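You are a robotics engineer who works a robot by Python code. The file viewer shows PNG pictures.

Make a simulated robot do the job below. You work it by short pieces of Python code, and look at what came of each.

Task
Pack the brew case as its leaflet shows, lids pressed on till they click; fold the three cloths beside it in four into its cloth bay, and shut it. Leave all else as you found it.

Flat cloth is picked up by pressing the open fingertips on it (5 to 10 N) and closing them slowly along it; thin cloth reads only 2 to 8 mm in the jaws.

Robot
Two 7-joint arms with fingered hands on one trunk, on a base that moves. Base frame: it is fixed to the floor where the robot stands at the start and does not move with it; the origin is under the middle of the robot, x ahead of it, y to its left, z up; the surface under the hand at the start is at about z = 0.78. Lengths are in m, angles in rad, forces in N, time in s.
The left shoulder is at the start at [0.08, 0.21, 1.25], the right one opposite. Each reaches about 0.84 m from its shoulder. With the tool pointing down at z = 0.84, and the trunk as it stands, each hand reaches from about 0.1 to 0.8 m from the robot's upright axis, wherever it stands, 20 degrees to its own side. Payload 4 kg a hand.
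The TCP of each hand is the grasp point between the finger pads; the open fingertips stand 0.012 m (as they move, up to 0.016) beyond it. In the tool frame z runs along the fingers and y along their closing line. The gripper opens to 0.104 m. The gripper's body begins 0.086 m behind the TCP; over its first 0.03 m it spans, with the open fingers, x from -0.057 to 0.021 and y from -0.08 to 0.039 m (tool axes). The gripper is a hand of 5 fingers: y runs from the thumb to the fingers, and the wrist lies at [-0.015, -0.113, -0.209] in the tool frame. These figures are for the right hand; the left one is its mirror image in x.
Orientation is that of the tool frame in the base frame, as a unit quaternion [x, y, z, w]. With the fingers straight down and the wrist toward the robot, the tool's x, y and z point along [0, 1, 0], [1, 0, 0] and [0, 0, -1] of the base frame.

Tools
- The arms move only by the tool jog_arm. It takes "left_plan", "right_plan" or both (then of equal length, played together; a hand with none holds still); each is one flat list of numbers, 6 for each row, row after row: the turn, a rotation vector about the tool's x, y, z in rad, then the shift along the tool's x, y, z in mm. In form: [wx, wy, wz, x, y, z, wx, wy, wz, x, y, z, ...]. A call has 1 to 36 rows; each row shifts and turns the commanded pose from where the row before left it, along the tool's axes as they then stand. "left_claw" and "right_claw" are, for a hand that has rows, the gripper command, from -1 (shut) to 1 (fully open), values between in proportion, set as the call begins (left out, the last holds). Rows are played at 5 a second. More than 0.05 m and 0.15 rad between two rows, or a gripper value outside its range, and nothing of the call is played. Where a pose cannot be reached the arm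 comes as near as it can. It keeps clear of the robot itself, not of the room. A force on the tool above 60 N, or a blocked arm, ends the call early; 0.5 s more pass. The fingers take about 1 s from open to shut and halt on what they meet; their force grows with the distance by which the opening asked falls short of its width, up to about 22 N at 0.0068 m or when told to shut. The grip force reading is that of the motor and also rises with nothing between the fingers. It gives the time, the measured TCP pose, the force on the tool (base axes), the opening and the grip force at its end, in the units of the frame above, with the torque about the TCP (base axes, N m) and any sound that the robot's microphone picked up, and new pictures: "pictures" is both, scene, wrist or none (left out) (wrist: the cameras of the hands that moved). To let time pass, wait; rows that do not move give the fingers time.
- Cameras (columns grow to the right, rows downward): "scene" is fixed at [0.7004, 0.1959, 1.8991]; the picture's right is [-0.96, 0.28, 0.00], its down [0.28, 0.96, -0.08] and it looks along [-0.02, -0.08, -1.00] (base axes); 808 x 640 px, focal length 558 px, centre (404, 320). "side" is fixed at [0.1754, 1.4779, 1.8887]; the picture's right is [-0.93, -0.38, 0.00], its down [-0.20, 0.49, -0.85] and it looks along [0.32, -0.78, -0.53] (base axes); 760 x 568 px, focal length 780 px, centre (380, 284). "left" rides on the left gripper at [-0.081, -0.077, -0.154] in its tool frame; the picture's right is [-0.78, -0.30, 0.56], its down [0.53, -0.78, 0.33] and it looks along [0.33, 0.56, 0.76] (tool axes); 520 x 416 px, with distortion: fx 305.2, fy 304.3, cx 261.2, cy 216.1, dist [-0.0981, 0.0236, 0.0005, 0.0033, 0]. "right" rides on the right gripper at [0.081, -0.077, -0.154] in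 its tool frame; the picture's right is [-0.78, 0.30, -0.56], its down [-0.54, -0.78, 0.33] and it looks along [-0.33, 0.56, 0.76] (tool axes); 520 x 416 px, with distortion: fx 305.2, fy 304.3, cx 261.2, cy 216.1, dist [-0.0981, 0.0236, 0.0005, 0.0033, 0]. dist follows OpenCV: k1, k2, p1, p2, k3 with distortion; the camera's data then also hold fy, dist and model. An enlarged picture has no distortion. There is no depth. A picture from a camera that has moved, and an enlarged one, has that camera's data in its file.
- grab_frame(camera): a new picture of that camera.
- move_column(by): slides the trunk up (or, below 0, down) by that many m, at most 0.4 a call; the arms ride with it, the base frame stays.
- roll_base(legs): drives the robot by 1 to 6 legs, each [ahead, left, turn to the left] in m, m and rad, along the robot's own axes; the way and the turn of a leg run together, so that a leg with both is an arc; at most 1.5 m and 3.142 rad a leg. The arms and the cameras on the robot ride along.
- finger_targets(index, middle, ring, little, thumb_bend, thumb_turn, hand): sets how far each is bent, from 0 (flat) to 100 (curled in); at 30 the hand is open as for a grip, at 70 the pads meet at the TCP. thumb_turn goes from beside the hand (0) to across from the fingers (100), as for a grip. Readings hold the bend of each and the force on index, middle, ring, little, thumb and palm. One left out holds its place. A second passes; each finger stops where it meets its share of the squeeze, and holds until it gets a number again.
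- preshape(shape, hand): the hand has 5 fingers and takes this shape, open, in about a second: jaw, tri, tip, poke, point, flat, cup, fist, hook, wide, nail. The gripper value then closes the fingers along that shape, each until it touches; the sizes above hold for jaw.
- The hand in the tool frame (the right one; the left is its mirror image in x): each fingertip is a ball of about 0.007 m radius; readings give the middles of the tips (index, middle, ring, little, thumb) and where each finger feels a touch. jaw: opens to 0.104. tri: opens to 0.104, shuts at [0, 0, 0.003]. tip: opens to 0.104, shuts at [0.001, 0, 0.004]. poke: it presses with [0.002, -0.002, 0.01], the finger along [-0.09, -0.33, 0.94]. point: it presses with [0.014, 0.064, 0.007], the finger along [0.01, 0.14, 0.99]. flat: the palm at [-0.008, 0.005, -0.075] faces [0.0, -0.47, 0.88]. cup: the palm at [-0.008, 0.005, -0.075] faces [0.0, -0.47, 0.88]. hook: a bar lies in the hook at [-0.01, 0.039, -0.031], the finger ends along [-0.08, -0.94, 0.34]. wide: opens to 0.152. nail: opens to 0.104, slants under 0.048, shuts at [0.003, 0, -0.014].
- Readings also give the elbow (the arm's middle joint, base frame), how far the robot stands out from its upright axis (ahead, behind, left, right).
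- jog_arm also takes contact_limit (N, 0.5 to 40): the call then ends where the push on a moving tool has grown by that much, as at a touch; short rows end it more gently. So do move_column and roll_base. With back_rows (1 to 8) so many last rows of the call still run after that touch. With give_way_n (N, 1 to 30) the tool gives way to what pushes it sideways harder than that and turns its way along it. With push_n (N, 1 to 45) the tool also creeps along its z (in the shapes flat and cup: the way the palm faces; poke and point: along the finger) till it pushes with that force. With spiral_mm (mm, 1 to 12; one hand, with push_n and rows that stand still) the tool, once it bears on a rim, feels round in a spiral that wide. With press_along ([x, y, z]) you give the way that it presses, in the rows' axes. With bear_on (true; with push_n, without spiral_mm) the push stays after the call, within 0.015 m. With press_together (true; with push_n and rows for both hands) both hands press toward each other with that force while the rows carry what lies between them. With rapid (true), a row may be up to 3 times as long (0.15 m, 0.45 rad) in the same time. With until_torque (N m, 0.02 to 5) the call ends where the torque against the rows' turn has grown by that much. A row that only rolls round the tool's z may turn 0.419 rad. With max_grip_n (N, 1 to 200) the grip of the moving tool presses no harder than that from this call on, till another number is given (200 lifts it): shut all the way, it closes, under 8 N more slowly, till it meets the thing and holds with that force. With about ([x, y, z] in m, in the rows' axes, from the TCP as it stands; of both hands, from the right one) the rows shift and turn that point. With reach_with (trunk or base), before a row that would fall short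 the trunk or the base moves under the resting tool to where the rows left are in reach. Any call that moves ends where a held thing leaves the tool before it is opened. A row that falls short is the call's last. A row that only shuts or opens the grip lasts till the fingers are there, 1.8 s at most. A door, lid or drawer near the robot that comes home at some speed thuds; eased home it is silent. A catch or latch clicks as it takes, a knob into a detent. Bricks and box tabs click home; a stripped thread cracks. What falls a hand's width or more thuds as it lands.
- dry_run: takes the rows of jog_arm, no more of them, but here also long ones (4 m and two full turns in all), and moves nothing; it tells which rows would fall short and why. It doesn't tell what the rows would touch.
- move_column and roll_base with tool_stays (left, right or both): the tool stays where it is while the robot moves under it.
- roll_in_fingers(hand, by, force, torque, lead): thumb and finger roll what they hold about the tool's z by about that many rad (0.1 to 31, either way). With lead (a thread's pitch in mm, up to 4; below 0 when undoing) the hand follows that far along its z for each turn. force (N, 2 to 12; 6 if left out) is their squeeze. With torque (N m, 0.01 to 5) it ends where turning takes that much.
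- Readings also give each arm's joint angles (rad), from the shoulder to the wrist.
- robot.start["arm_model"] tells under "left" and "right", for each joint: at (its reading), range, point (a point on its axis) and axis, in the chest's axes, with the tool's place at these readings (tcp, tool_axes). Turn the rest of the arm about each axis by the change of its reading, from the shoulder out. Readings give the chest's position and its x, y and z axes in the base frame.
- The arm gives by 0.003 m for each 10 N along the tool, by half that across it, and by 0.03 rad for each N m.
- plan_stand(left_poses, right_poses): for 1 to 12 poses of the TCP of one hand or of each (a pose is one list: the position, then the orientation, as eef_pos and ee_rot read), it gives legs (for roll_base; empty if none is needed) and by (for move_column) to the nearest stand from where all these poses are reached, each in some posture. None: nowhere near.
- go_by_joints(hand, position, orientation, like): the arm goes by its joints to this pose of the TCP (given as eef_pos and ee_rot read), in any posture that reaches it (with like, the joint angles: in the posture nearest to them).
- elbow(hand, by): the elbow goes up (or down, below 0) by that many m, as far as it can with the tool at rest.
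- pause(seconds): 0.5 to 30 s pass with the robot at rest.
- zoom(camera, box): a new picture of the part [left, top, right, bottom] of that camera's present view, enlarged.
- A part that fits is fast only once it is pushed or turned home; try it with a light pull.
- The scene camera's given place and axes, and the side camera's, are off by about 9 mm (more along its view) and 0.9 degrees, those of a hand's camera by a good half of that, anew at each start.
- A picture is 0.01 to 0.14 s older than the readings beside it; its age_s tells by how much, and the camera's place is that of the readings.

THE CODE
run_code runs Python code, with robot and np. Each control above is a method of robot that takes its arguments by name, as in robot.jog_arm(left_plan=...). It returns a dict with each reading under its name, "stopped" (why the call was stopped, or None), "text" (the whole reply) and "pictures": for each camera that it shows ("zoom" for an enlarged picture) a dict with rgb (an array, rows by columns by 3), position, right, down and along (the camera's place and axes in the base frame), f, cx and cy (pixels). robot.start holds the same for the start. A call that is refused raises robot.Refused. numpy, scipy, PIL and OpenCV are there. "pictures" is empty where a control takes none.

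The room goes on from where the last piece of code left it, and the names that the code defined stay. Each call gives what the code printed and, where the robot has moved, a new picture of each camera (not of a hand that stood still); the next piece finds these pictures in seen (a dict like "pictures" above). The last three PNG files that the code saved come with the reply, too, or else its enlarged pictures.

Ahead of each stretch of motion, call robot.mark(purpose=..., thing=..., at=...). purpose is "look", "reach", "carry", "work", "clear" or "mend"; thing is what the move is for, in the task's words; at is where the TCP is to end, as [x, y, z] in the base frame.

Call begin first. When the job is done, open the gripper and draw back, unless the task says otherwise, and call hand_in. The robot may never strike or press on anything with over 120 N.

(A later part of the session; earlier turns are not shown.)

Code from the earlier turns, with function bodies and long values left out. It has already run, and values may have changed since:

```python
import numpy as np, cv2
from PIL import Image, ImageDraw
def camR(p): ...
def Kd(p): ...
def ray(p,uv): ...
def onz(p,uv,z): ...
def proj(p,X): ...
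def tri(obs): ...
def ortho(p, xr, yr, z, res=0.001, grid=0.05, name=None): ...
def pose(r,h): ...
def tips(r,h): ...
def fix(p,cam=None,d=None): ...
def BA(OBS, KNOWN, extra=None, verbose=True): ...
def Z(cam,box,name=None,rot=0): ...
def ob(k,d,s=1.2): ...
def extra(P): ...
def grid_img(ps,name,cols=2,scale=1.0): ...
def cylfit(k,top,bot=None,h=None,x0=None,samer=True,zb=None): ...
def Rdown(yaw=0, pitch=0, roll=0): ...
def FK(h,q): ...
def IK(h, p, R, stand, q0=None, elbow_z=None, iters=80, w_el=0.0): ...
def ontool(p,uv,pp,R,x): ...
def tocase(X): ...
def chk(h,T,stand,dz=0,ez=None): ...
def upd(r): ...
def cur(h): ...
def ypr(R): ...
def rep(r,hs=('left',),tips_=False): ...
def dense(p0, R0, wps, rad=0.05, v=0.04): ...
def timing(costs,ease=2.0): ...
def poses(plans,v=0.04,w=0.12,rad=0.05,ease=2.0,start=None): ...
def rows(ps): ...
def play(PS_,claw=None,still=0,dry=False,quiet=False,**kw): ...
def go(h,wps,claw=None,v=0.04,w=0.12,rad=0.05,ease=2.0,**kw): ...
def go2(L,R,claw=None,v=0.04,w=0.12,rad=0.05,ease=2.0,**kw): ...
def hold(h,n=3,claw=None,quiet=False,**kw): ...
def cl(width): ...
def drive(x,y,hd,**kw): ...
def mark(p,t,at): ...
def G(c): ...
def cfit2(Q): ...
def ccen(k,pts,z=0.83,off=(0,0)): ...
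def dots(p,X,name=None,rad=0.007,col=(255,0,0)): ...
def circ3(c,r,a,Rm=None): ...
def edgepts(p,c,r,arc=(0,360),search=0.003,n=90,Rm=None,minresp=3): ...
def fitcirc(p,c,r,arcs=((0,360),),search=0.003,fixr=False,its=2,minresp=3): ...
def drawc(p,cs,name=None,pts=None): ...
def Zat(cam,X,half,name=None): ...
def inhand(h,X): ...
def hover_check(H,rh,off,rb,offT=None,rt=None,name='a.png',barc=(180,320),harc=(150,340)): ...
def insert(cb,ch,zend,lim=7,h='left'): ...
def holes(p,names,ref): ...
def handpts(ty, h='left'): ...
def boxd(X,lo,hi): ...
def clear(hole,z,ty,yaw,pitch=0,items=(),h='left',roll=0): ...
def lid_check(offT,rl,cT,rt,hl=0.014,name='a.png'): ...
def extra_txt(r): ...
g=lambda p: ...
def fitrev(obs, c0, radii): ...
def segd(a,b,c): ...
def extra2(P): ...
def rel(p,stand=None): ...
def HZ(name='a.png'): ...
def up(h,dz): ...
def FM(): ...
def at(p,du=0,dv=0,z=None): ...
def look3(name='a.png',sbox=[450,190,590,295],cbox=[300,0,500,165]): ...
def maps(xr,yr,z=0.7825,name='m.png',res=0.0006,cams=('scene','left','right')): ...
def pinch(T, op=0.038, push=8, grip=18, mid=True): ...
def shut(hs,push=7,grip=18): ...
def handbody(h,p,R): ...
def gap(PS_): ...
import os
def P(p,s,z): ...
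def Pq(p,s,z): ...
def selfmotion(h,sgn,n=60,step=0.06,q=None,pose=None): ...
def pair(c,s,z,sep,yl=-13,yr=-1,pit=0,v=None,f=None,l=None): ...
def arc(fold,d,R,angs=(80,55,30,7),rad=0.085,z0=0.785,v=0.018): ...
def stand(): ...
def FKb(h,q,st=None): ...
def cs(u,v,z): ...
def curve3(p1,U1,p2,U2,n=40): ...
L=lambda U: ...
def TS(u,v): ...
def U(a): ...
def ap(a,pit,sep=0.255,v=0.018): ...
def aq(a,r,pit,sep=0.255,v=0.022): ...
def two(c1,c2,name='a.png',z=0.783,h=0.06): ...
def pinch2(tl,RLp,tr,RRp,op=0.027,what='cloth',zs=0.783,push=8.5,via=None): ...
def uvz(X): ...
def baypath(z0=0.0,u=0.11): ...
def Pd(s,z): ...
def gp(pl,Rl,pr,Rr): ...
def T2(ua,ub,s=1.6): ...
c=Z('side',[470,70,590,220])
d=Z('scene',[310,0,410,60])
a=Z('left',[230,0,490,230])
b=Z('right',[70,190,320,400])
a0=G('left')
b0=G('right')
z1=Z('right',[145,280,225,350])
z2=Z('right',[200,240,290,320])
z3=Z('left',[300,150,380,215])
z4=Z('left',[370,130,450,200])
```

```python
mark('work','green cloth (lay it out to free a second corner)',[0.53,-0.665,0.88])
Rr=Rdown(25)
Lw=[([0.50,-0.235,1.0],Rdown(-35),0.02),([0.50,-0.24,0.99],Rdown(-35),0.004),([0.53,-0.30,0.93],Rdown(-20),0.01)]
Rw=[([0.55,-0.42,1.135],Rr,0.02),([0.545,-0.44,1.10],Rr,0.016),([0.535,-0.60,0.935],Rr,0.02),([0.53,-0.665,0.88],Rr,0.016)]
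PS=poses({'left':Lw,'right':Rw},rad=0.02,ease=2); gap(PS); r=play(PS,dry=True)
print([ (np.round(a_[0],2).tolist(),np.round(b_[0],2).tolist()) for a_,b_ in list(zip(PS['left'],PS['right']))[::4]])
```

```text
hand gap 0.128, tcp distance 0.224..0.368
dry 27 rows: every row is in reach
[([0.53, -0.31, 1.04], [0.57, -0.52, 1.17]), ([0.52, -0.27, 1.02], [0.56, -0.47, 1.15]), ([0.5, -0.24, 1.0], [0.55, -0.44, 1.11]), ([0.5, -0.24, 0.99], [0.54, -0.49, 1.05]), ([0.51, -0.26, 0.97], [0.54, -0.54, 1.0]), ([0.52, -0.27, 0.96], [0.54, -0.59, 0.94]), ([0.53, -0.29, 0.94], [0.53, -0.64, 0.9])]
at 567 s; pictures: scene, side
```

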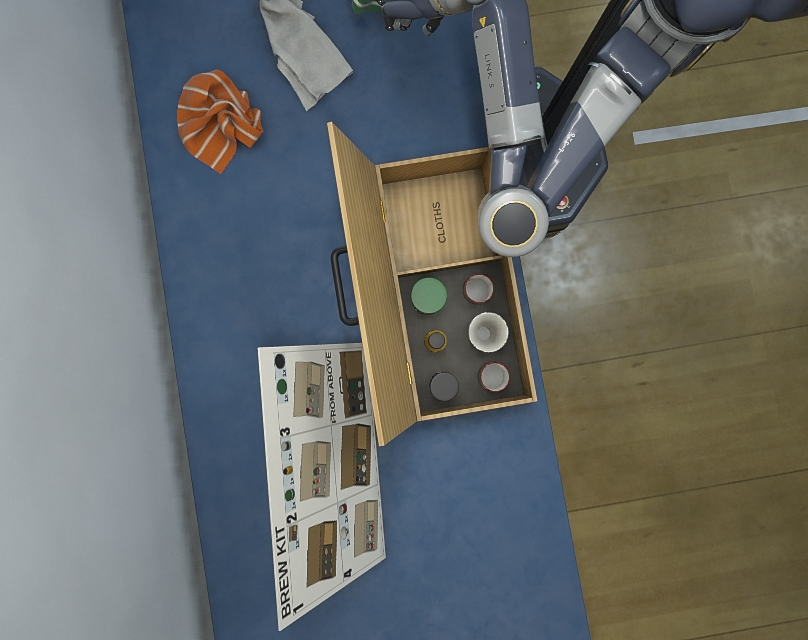

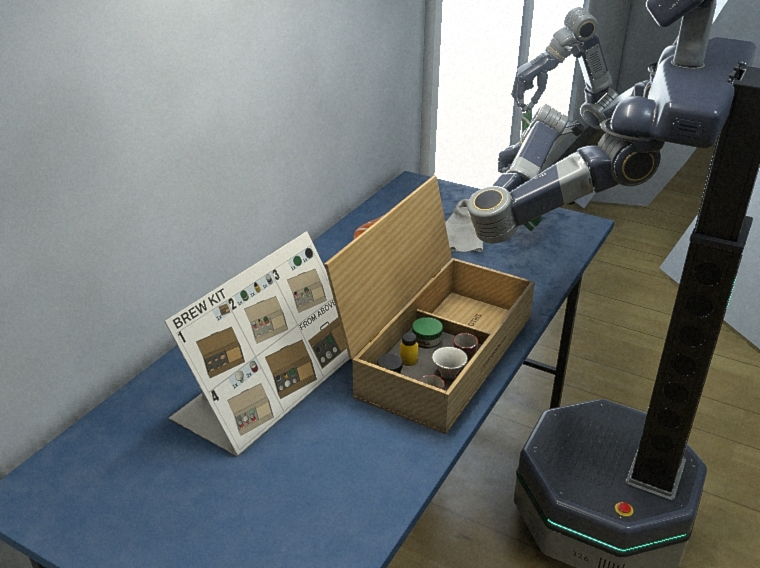

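```python
play(PS)
maps((0.35,0.75),(-0.68,-0.22),res=0.0008)
```

```text
t=573.5 left [ 0.5306 -0.3001  0.9306] ypr [-19.9  -0.4   0.2] F [ 3.  -0.3 -1.4] w 0.0363 g 0.0 ff [0.1, 0.0, 0.0, 0.1, 0.0, 0.0] el [0.457, 0.04, 1.06]
t=573.5 right [ 0.5307 -0.6633  0.8799] ypr [25.3 -0.   0. ] F [-1.2  1.7 -0.2] w 0.0057 g 17.8 ff [0.0, 0.0, 0.1, 0.1, 0.0, 0.0] el [0.191, -0.598, 0.963]
   off target right [ 0.7  1.7 -0.1]
at 574 s; pictures: scene, right, left, side, m.png
```

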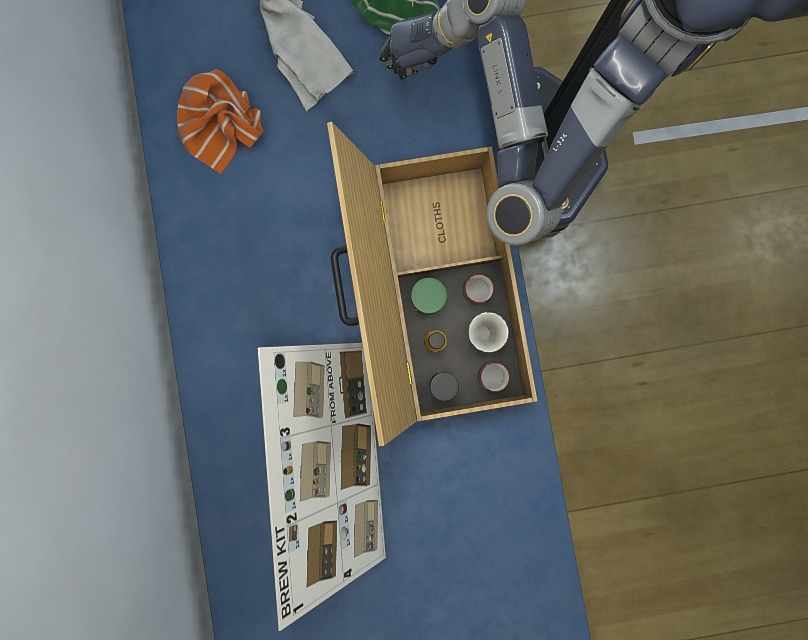

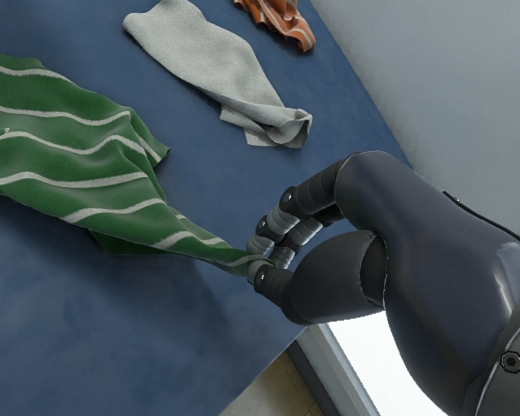

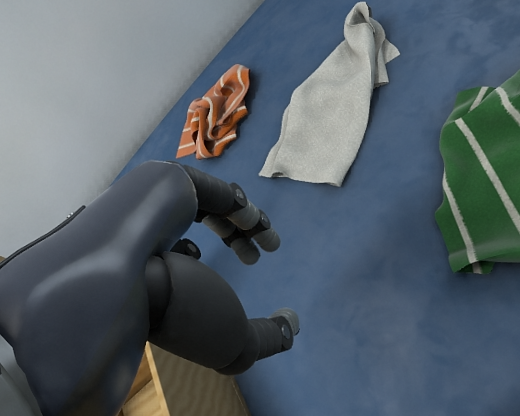

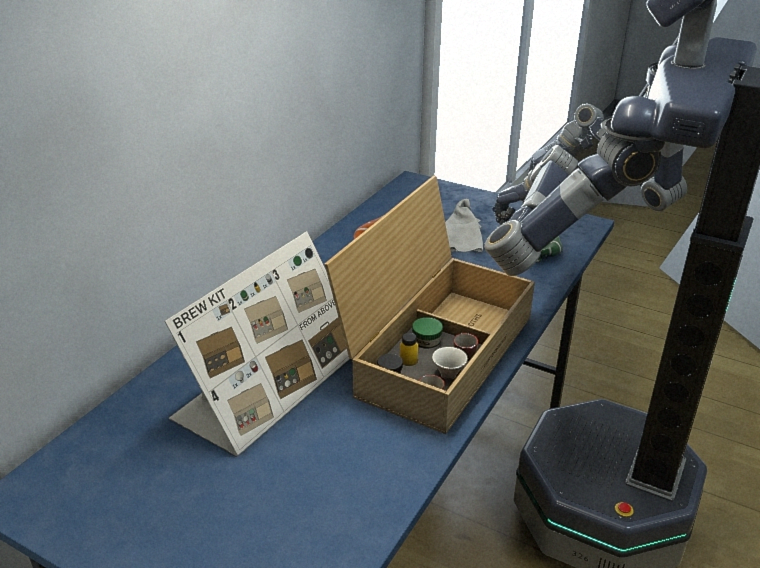

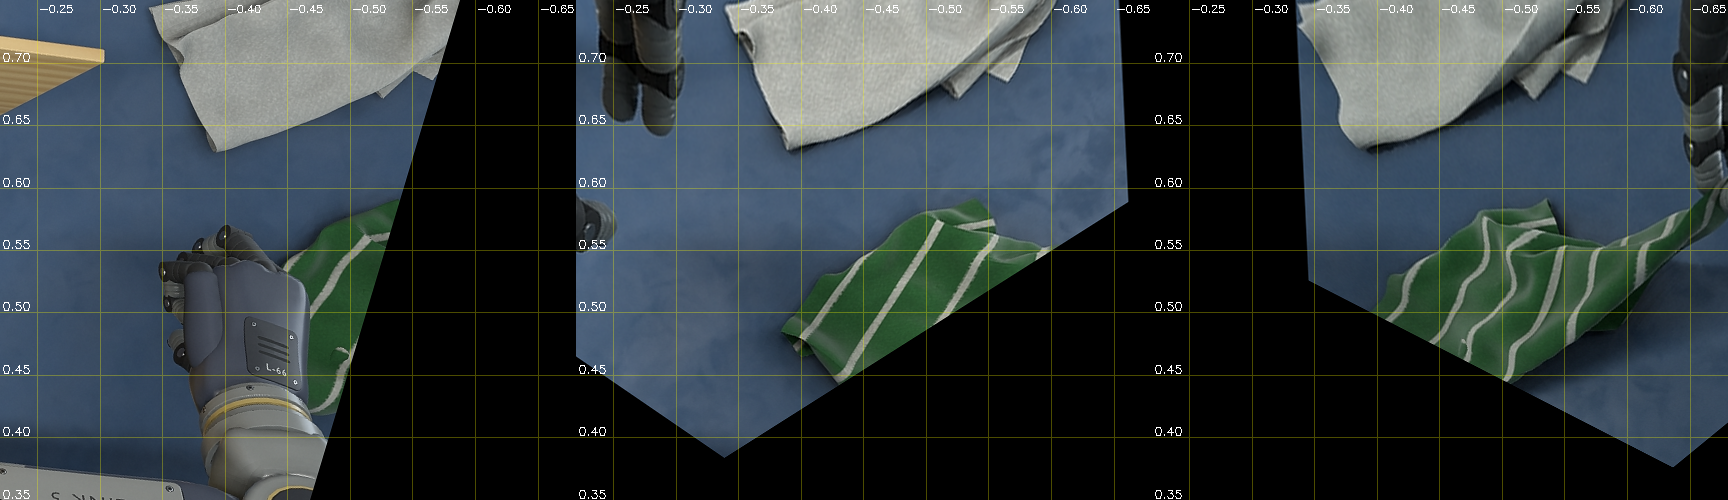

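```python
a=Z('left',[410,50,520,160]); b=Z('right',[90,90,210,210]); c=Z('left',[420,200,520,300]); d=Z('right',[0,40,280,290])
grid_img([a,b,c,d],'a.png',cols=2,scale=1.5)
ims=[]
for cam in ('left','right'):
    p=Zat(cam,[0.56,-0.53,0.785],0.07); ortho(fix(p),(0.49,0.63),(-0.60,-0.46),0.784,0.14/700,0.02,'t1.png'); ims.append(np.array(Image.open('t1.png')))
os.remove('t1.png'); grid_img(ims,'b.png',cols=2)
```

```text
at 574 s; pictures: a.png, b.png
```

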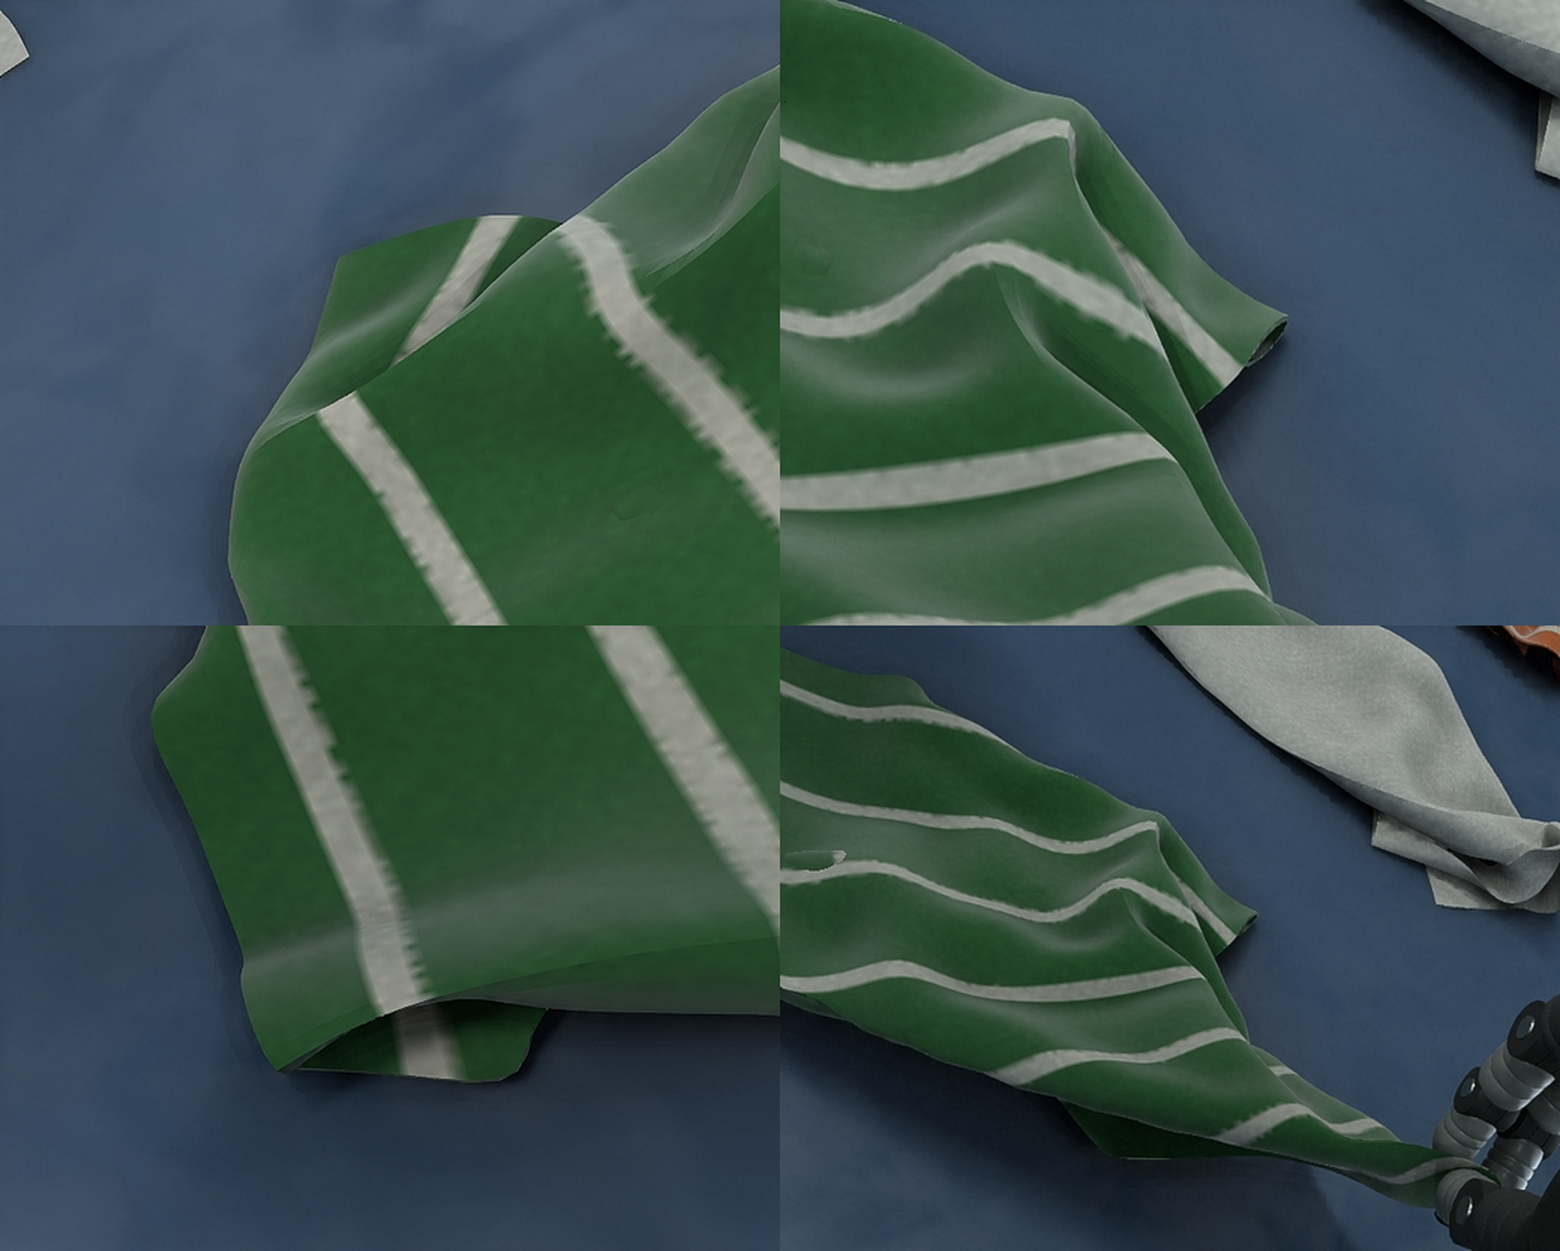

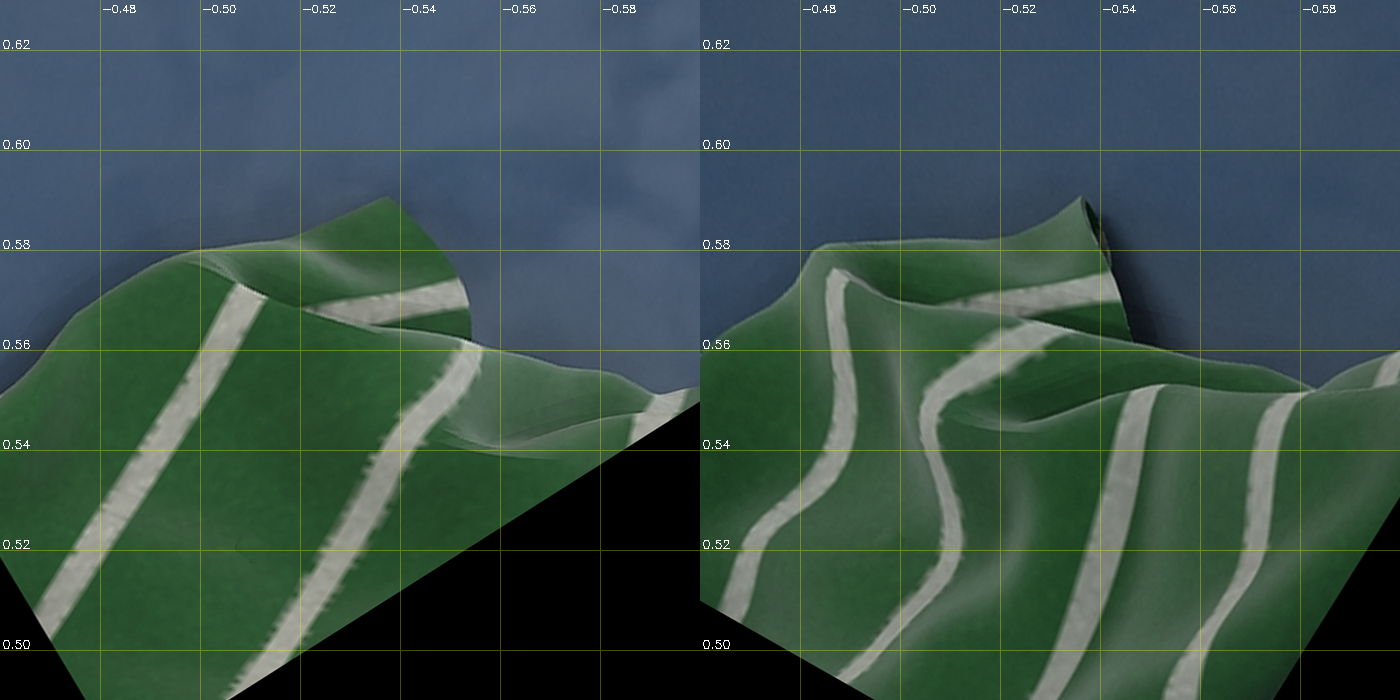

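```python
pr,Rr=cur('right')
for yl in (-50,-65,-80,-90):
    print(yl,round(float(min(gp((0.577,-0.527,z),Rdown(yl),pr,Rr) for z in (0.79,0.82,0.85,0.88))),3))
mark('reach','green cloth (hem)',[0.577,-0.527,0.79])
Rl=Rdown(-75)
PS=poses({'left':[([0.57,-0.48,0.88],Rdown(-70),0.04),([0.577,-0.522,0.835],Rl,0.02)],'right':[(pr,Rr)]},rad=0.03,ease=1.5); gap(PS); r=play(PS,dry=True)
if 'every row' in r['text']:
    go('left',[([0.57,-0.48,0.88],Rdown(-70),0.04),([0.577,-0.522,0.835],Rl,0.02)],rad=0.03,ease=1.5,claw=cl(0.022))
    ims=[]
    for cam in ('left','right'):
        p=Zat(cam,[0.56,-0.53,0.785],0.07); ortho(fix(p),(0.49,0.63),(-0.60,-0.46),0.784,0.14/700,0.02,'t1.png'); ims.append(np.array(Image.open('t1.png')))
    os.remove('t1.png'); grid_img(ims,'b.png',cols=2)
```

```text
-50 0.06
-65 0.064
-80 0.059
-90 0.056
hand gap 0.074, tcp distance 0.155..0.367
dry 12 rows: every row is in reach
t=576.4 left [ 0.5774 -0.5224  0.836 ] ypr [-75.1   0.2   0.3] F [ 2.5  1.4 -1.9] w 0.022 g 0.3 ff [0.1, 0.0, 0.0, 0.0, 0.0, 0.0] el [0.53, -0.114, 1.105]
at 576 s; pictures: scene, left, side, b.png
```

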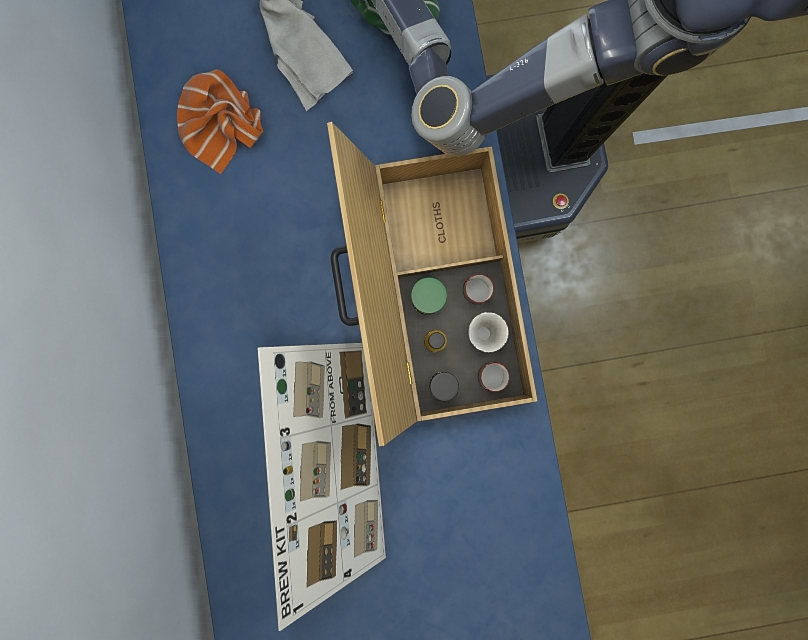

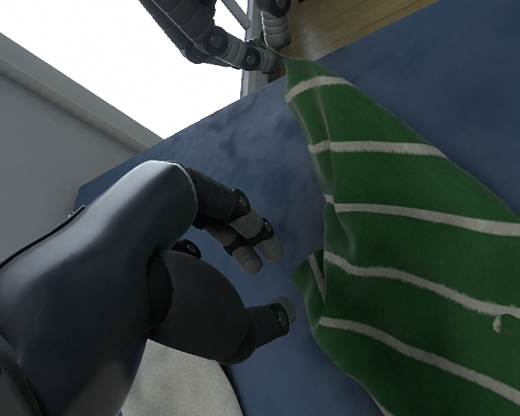

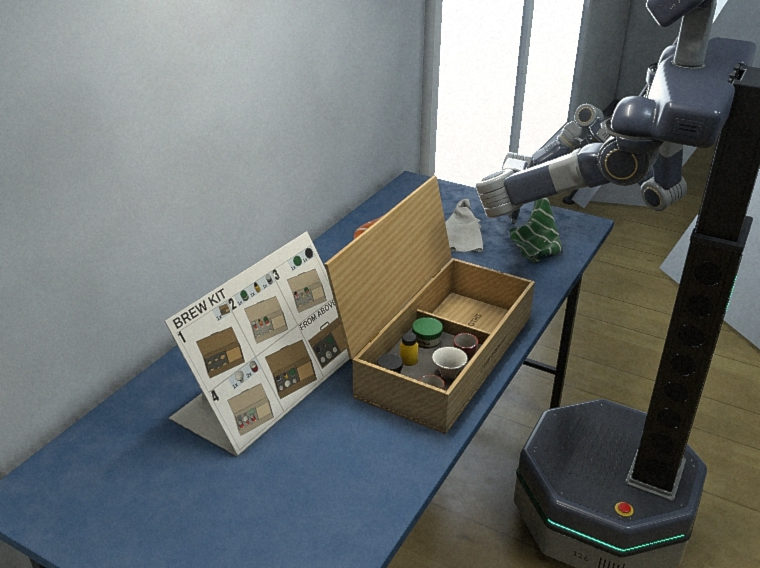

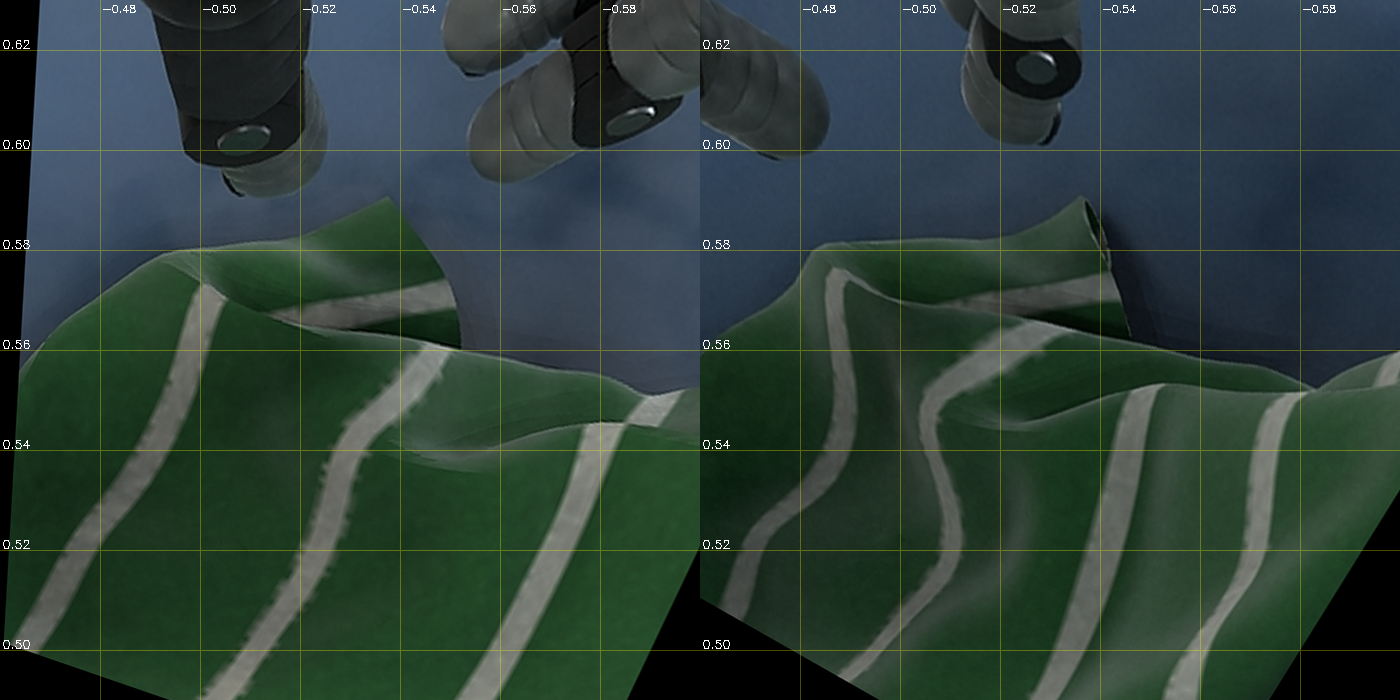

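```python
def pinch1(h,t,R,op=0.027,push=8.5,zs=0.783,via=None,claw_first=True):
    w=(via or [])+[([*t,zs+0.015],R,0.012)]
    go(h,w,rad=0.015,ease=1.5,claw=cl(op),max_grip_n=200,quiet=True)
    hold(h,6,push_n=push,quiet=True)
    hold(h,2,claw=cl(op*0.48),push_n=push,quiet=True)
    return hold(h,3,claw=-1,push_n=6,max_grip_n=18)
pinch1('left',(0.575,-0.524),Rdown(-78),op=0.022)
HZ()
```

```text
* left_mean force [2.99, -1.02, 5.41]
  * right_mean force [1.52, -0.16, -1.9]
t=581.4 left [ 0.5753 -0.5251  0.7907] ypr [-77.8   0.5  -0. ] F [ 2.8 -1.2  5.6] w 0.0084 g 17.6 ff [0.1, 0.0, 0.1, 0.1, 0.0, 0.0] el [0.518, -0.124, 1.085]
at 581 s; pictures: scene, left, side, a.png
```

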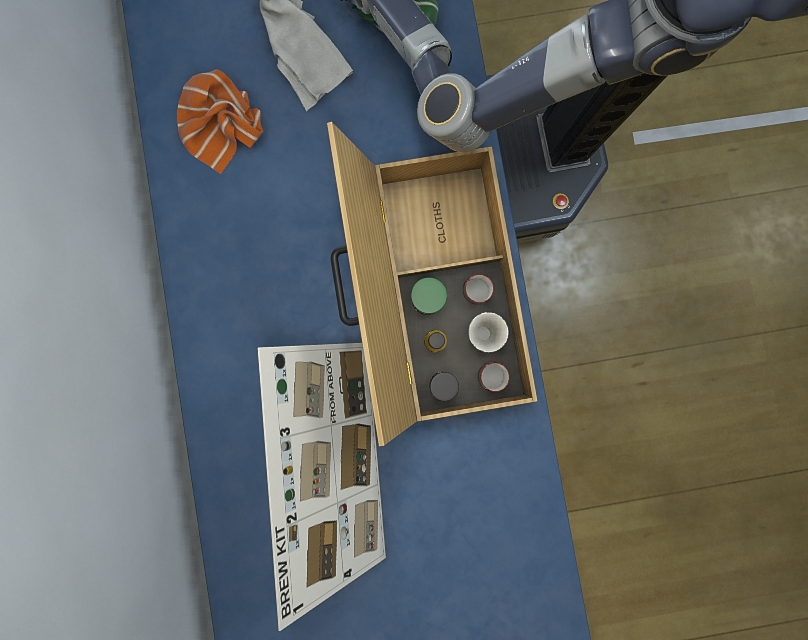

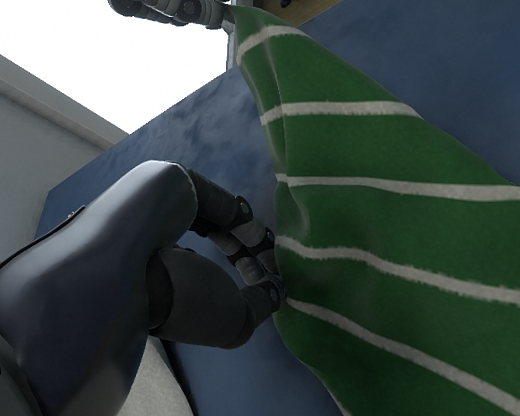

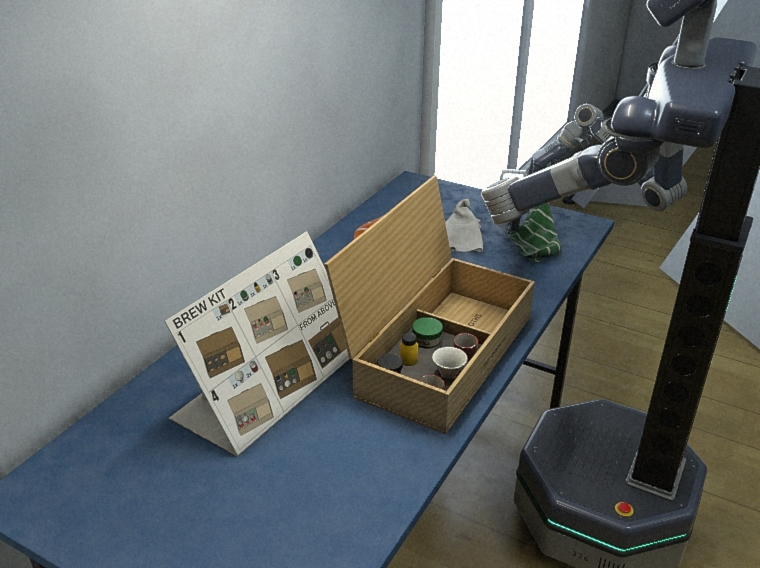

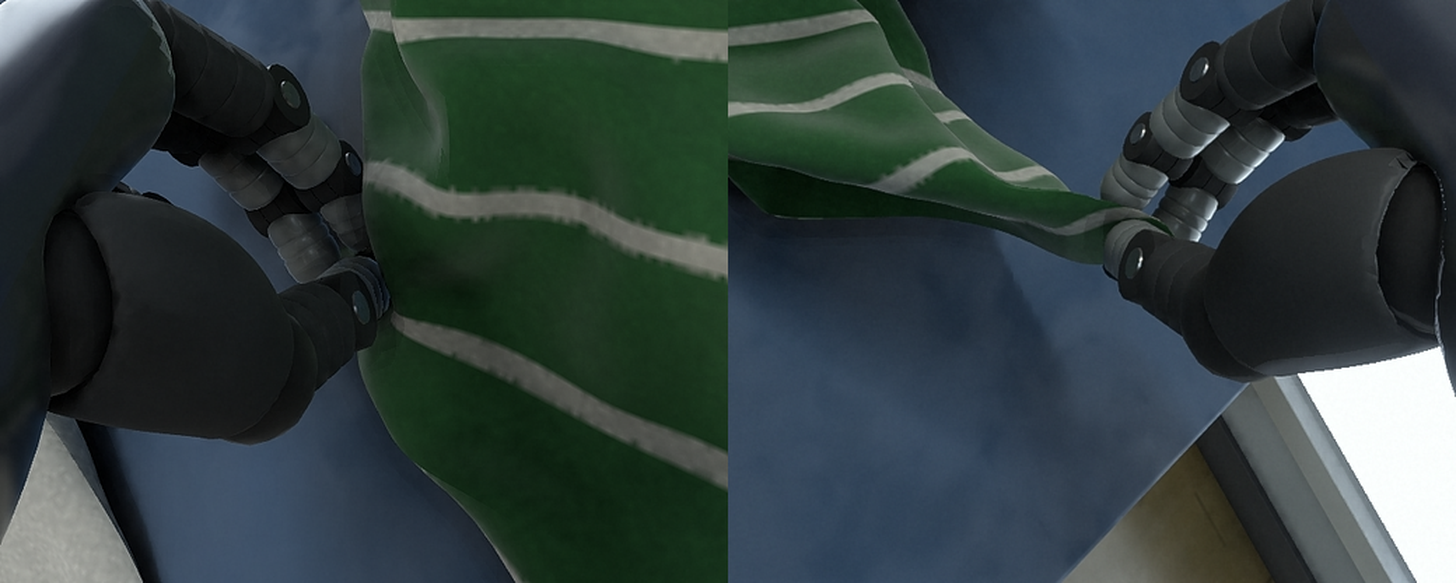

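```python
mark('work','green cloth (hang it flat)',[0.63,-0.55,1.06])
Lw=[([0.578,-0.51,0.85],Rdown(-75),0.02),([0.645,-0.385,1.065],Rdown(-50),0.04)]
Rw=[([0.54,-0.655,0.91],Rdown(25),0.02),([0.625,-0.548,1.06],Rdown(25),0.04)]
PS=poses({'left':Lw,'right':Rw},rad=0.04,ease=2); gap(PS); r=play(PS,dry=True)
if 'every row' in r['text']:
    play(PS)
    a=G('left'); b=G('right'); grid_img([a,b],'a.png',cols=2,scale=1.6)
```

```text
hand gap 0.076, tcp distance 0.159..0.171
dry 12 rows: every row is in reach
t=584.3 left [ 0.6451 -0.3855  1.0612] ypr [-50.   -0.4   0.3] F [-0.2  0.1 -1.5] w 0.0009 g 18.1 ff [0.0, 0.0, 0.1, 0.0, 0.0, 0.0] el [0.548, 0.001, 1.2]
t=584.3 right [ 0.6249 -0.5492  1.0603] ypr [24.8 -0.1  0.2] F [-1.5 -0.7 -2. ] w 0.0057 g 18.3 ff [0.0, 0.0, 0.0, 0.0, 0.0, 0.1] el [0.339, -0.713, 1.059]
   off target left [ 0.1 -0.5 -3.8]
at 584 s; pictures: scene, right, left, side, a.png
```

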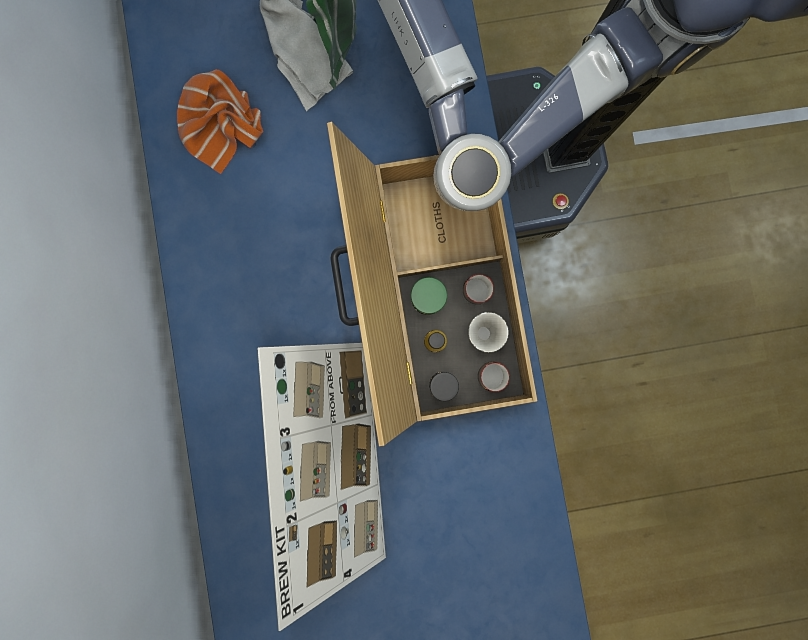

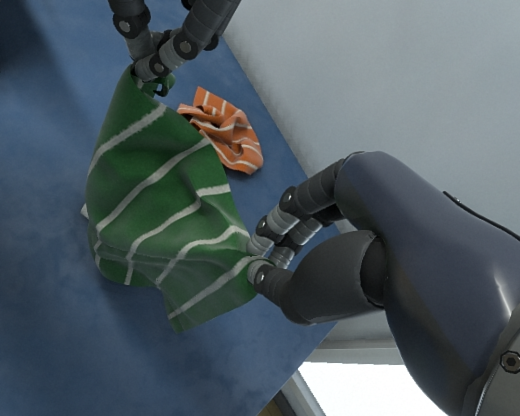

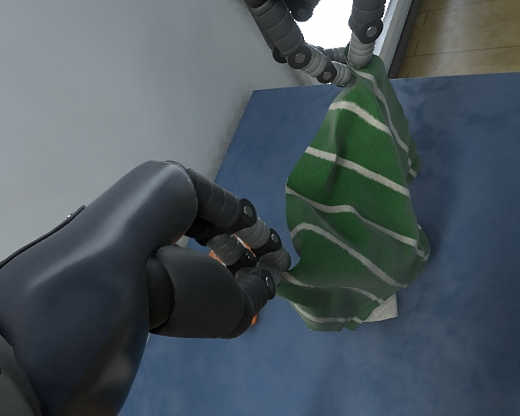

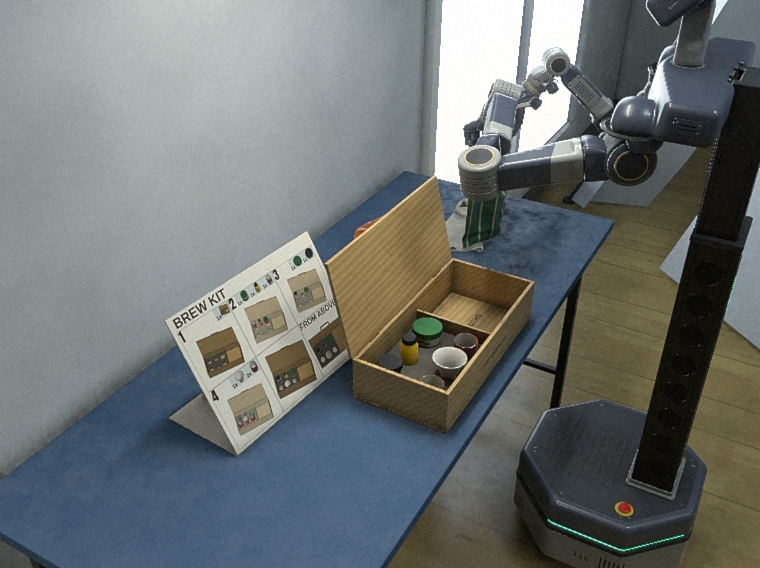

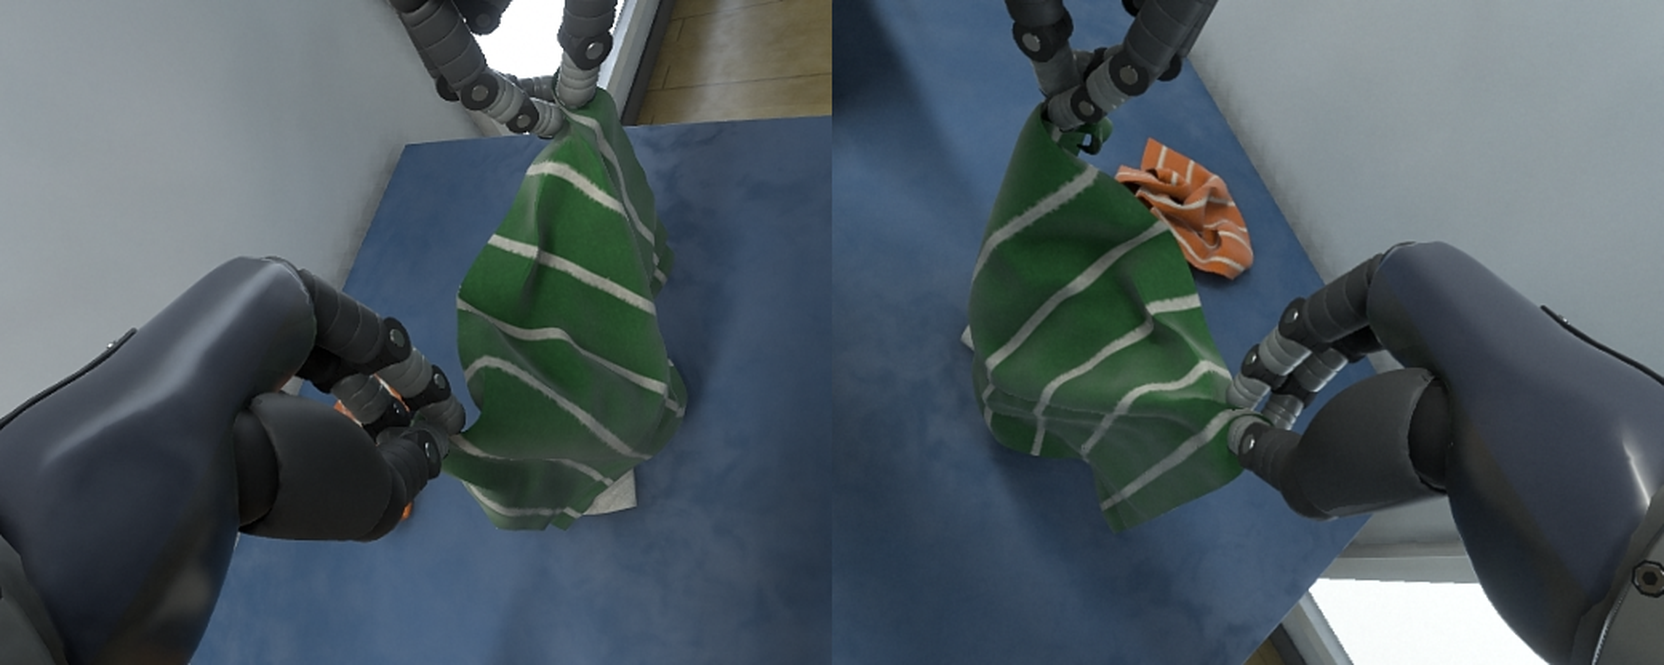

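```python
a=Z('right',[110,30,200,110]); b=Z('left',[240,230,410,350]); c=Z('scene',[280,0,390,100]); d=Z('side',[440,180,530,260])
grid_img([a,b,c,g(d)],'a.png',cols=2,scale=1.2)
```

```text
at 587 s; pictures: a.png
```

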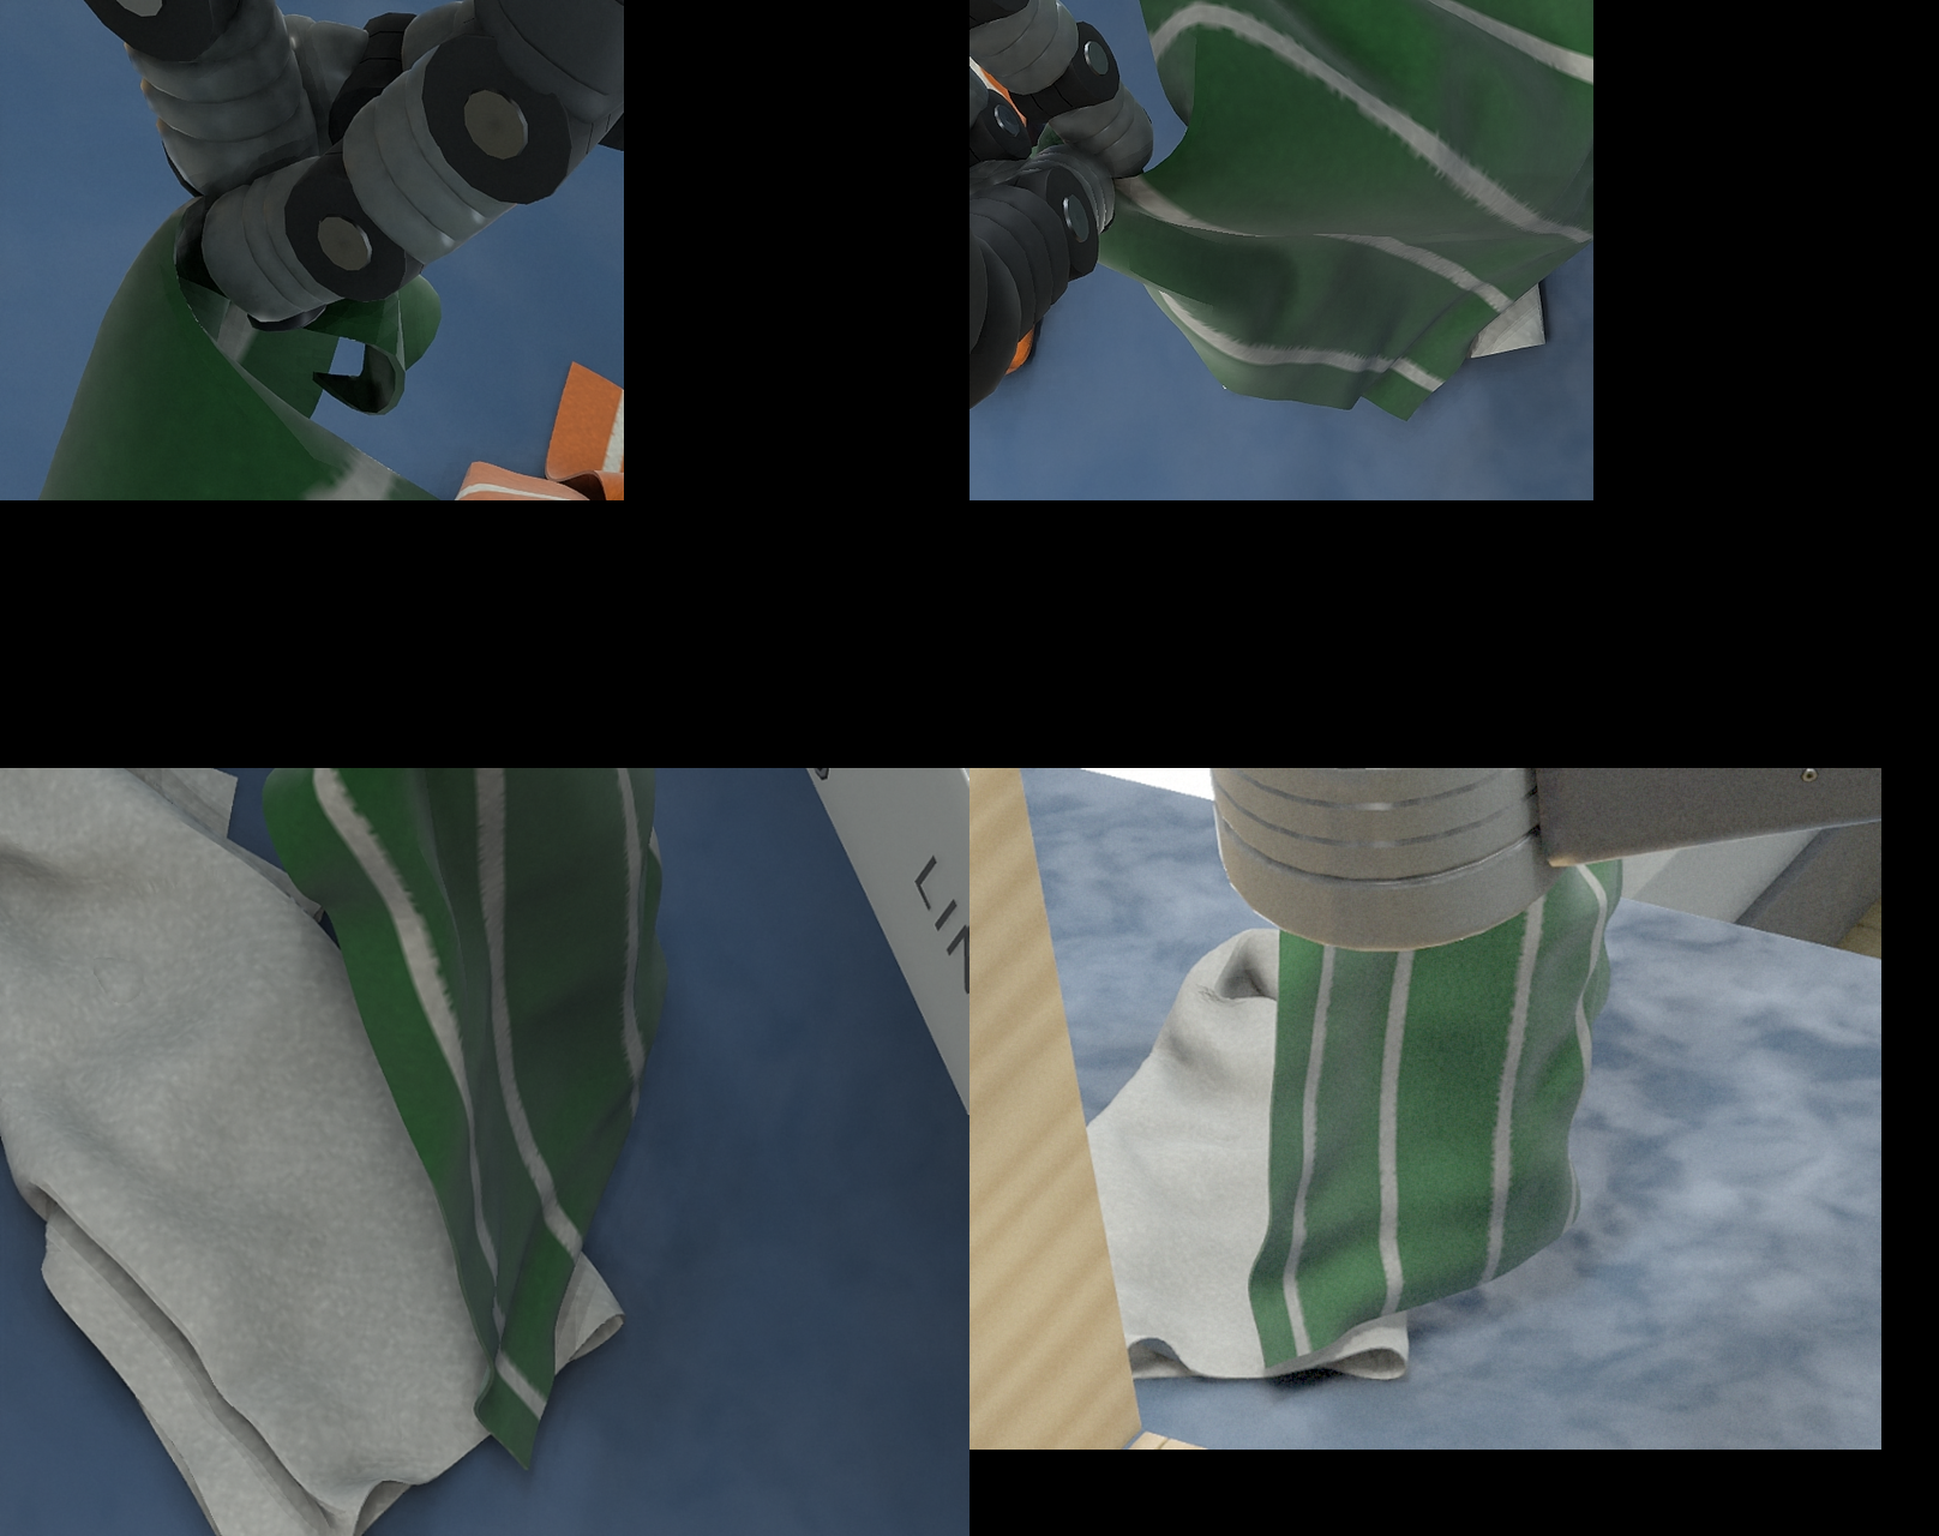

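```python
mark('work','green cloth (hang it flat)',[0.69,-0.55,1.06])
PS=poses({'left':[([0.712,-0.355,1.062],Rdown(-12),0.02)],'right':[([0.688,-0.55,1.06],Rdown(18),0.02)]},ease=1.5); gap(PS); r=play(PS,dry=True)
if 'every row' in r['text']:
    play(PS)
    a=G('left'); b=G('right'); grid_img([a,b],'a.png',cols=2,scale=1.6)
    c=Z('scene',[250,0,390,110]); d=Z('side',[430,150,530,260]); grid_img([c,g(d)],'b.png',cols=2)
```

```text
hand gap 0.029, tcp distance 0.165..0.196
dry 8 rows: every row is in reach
t=589.4 left [ 0.7126 -0.3549  1.0622] ypr [-12.2   0.2  -0.3] F [ 1.7 -1.1  0.9] w 0.0009 g 17.8 ff [0.0, 0.0, 0.0, 0.1, 0.1, 0.1] el [0.557, -0.022, 1.215]
t=589.4 right [ 0.6881 -0.5499  1.0608] ypr [18.4  0.3 -0.1] F [-1.2 -0.3 -1.7] w 0.0057 g 17.8 ff [0.0, 0.2, 0.0, 0.0, 0.0, 0.1] el [0.375, -0.709, 1.081]
at 590 s; pictures: scene, right, left, side, a.png, b.png
```

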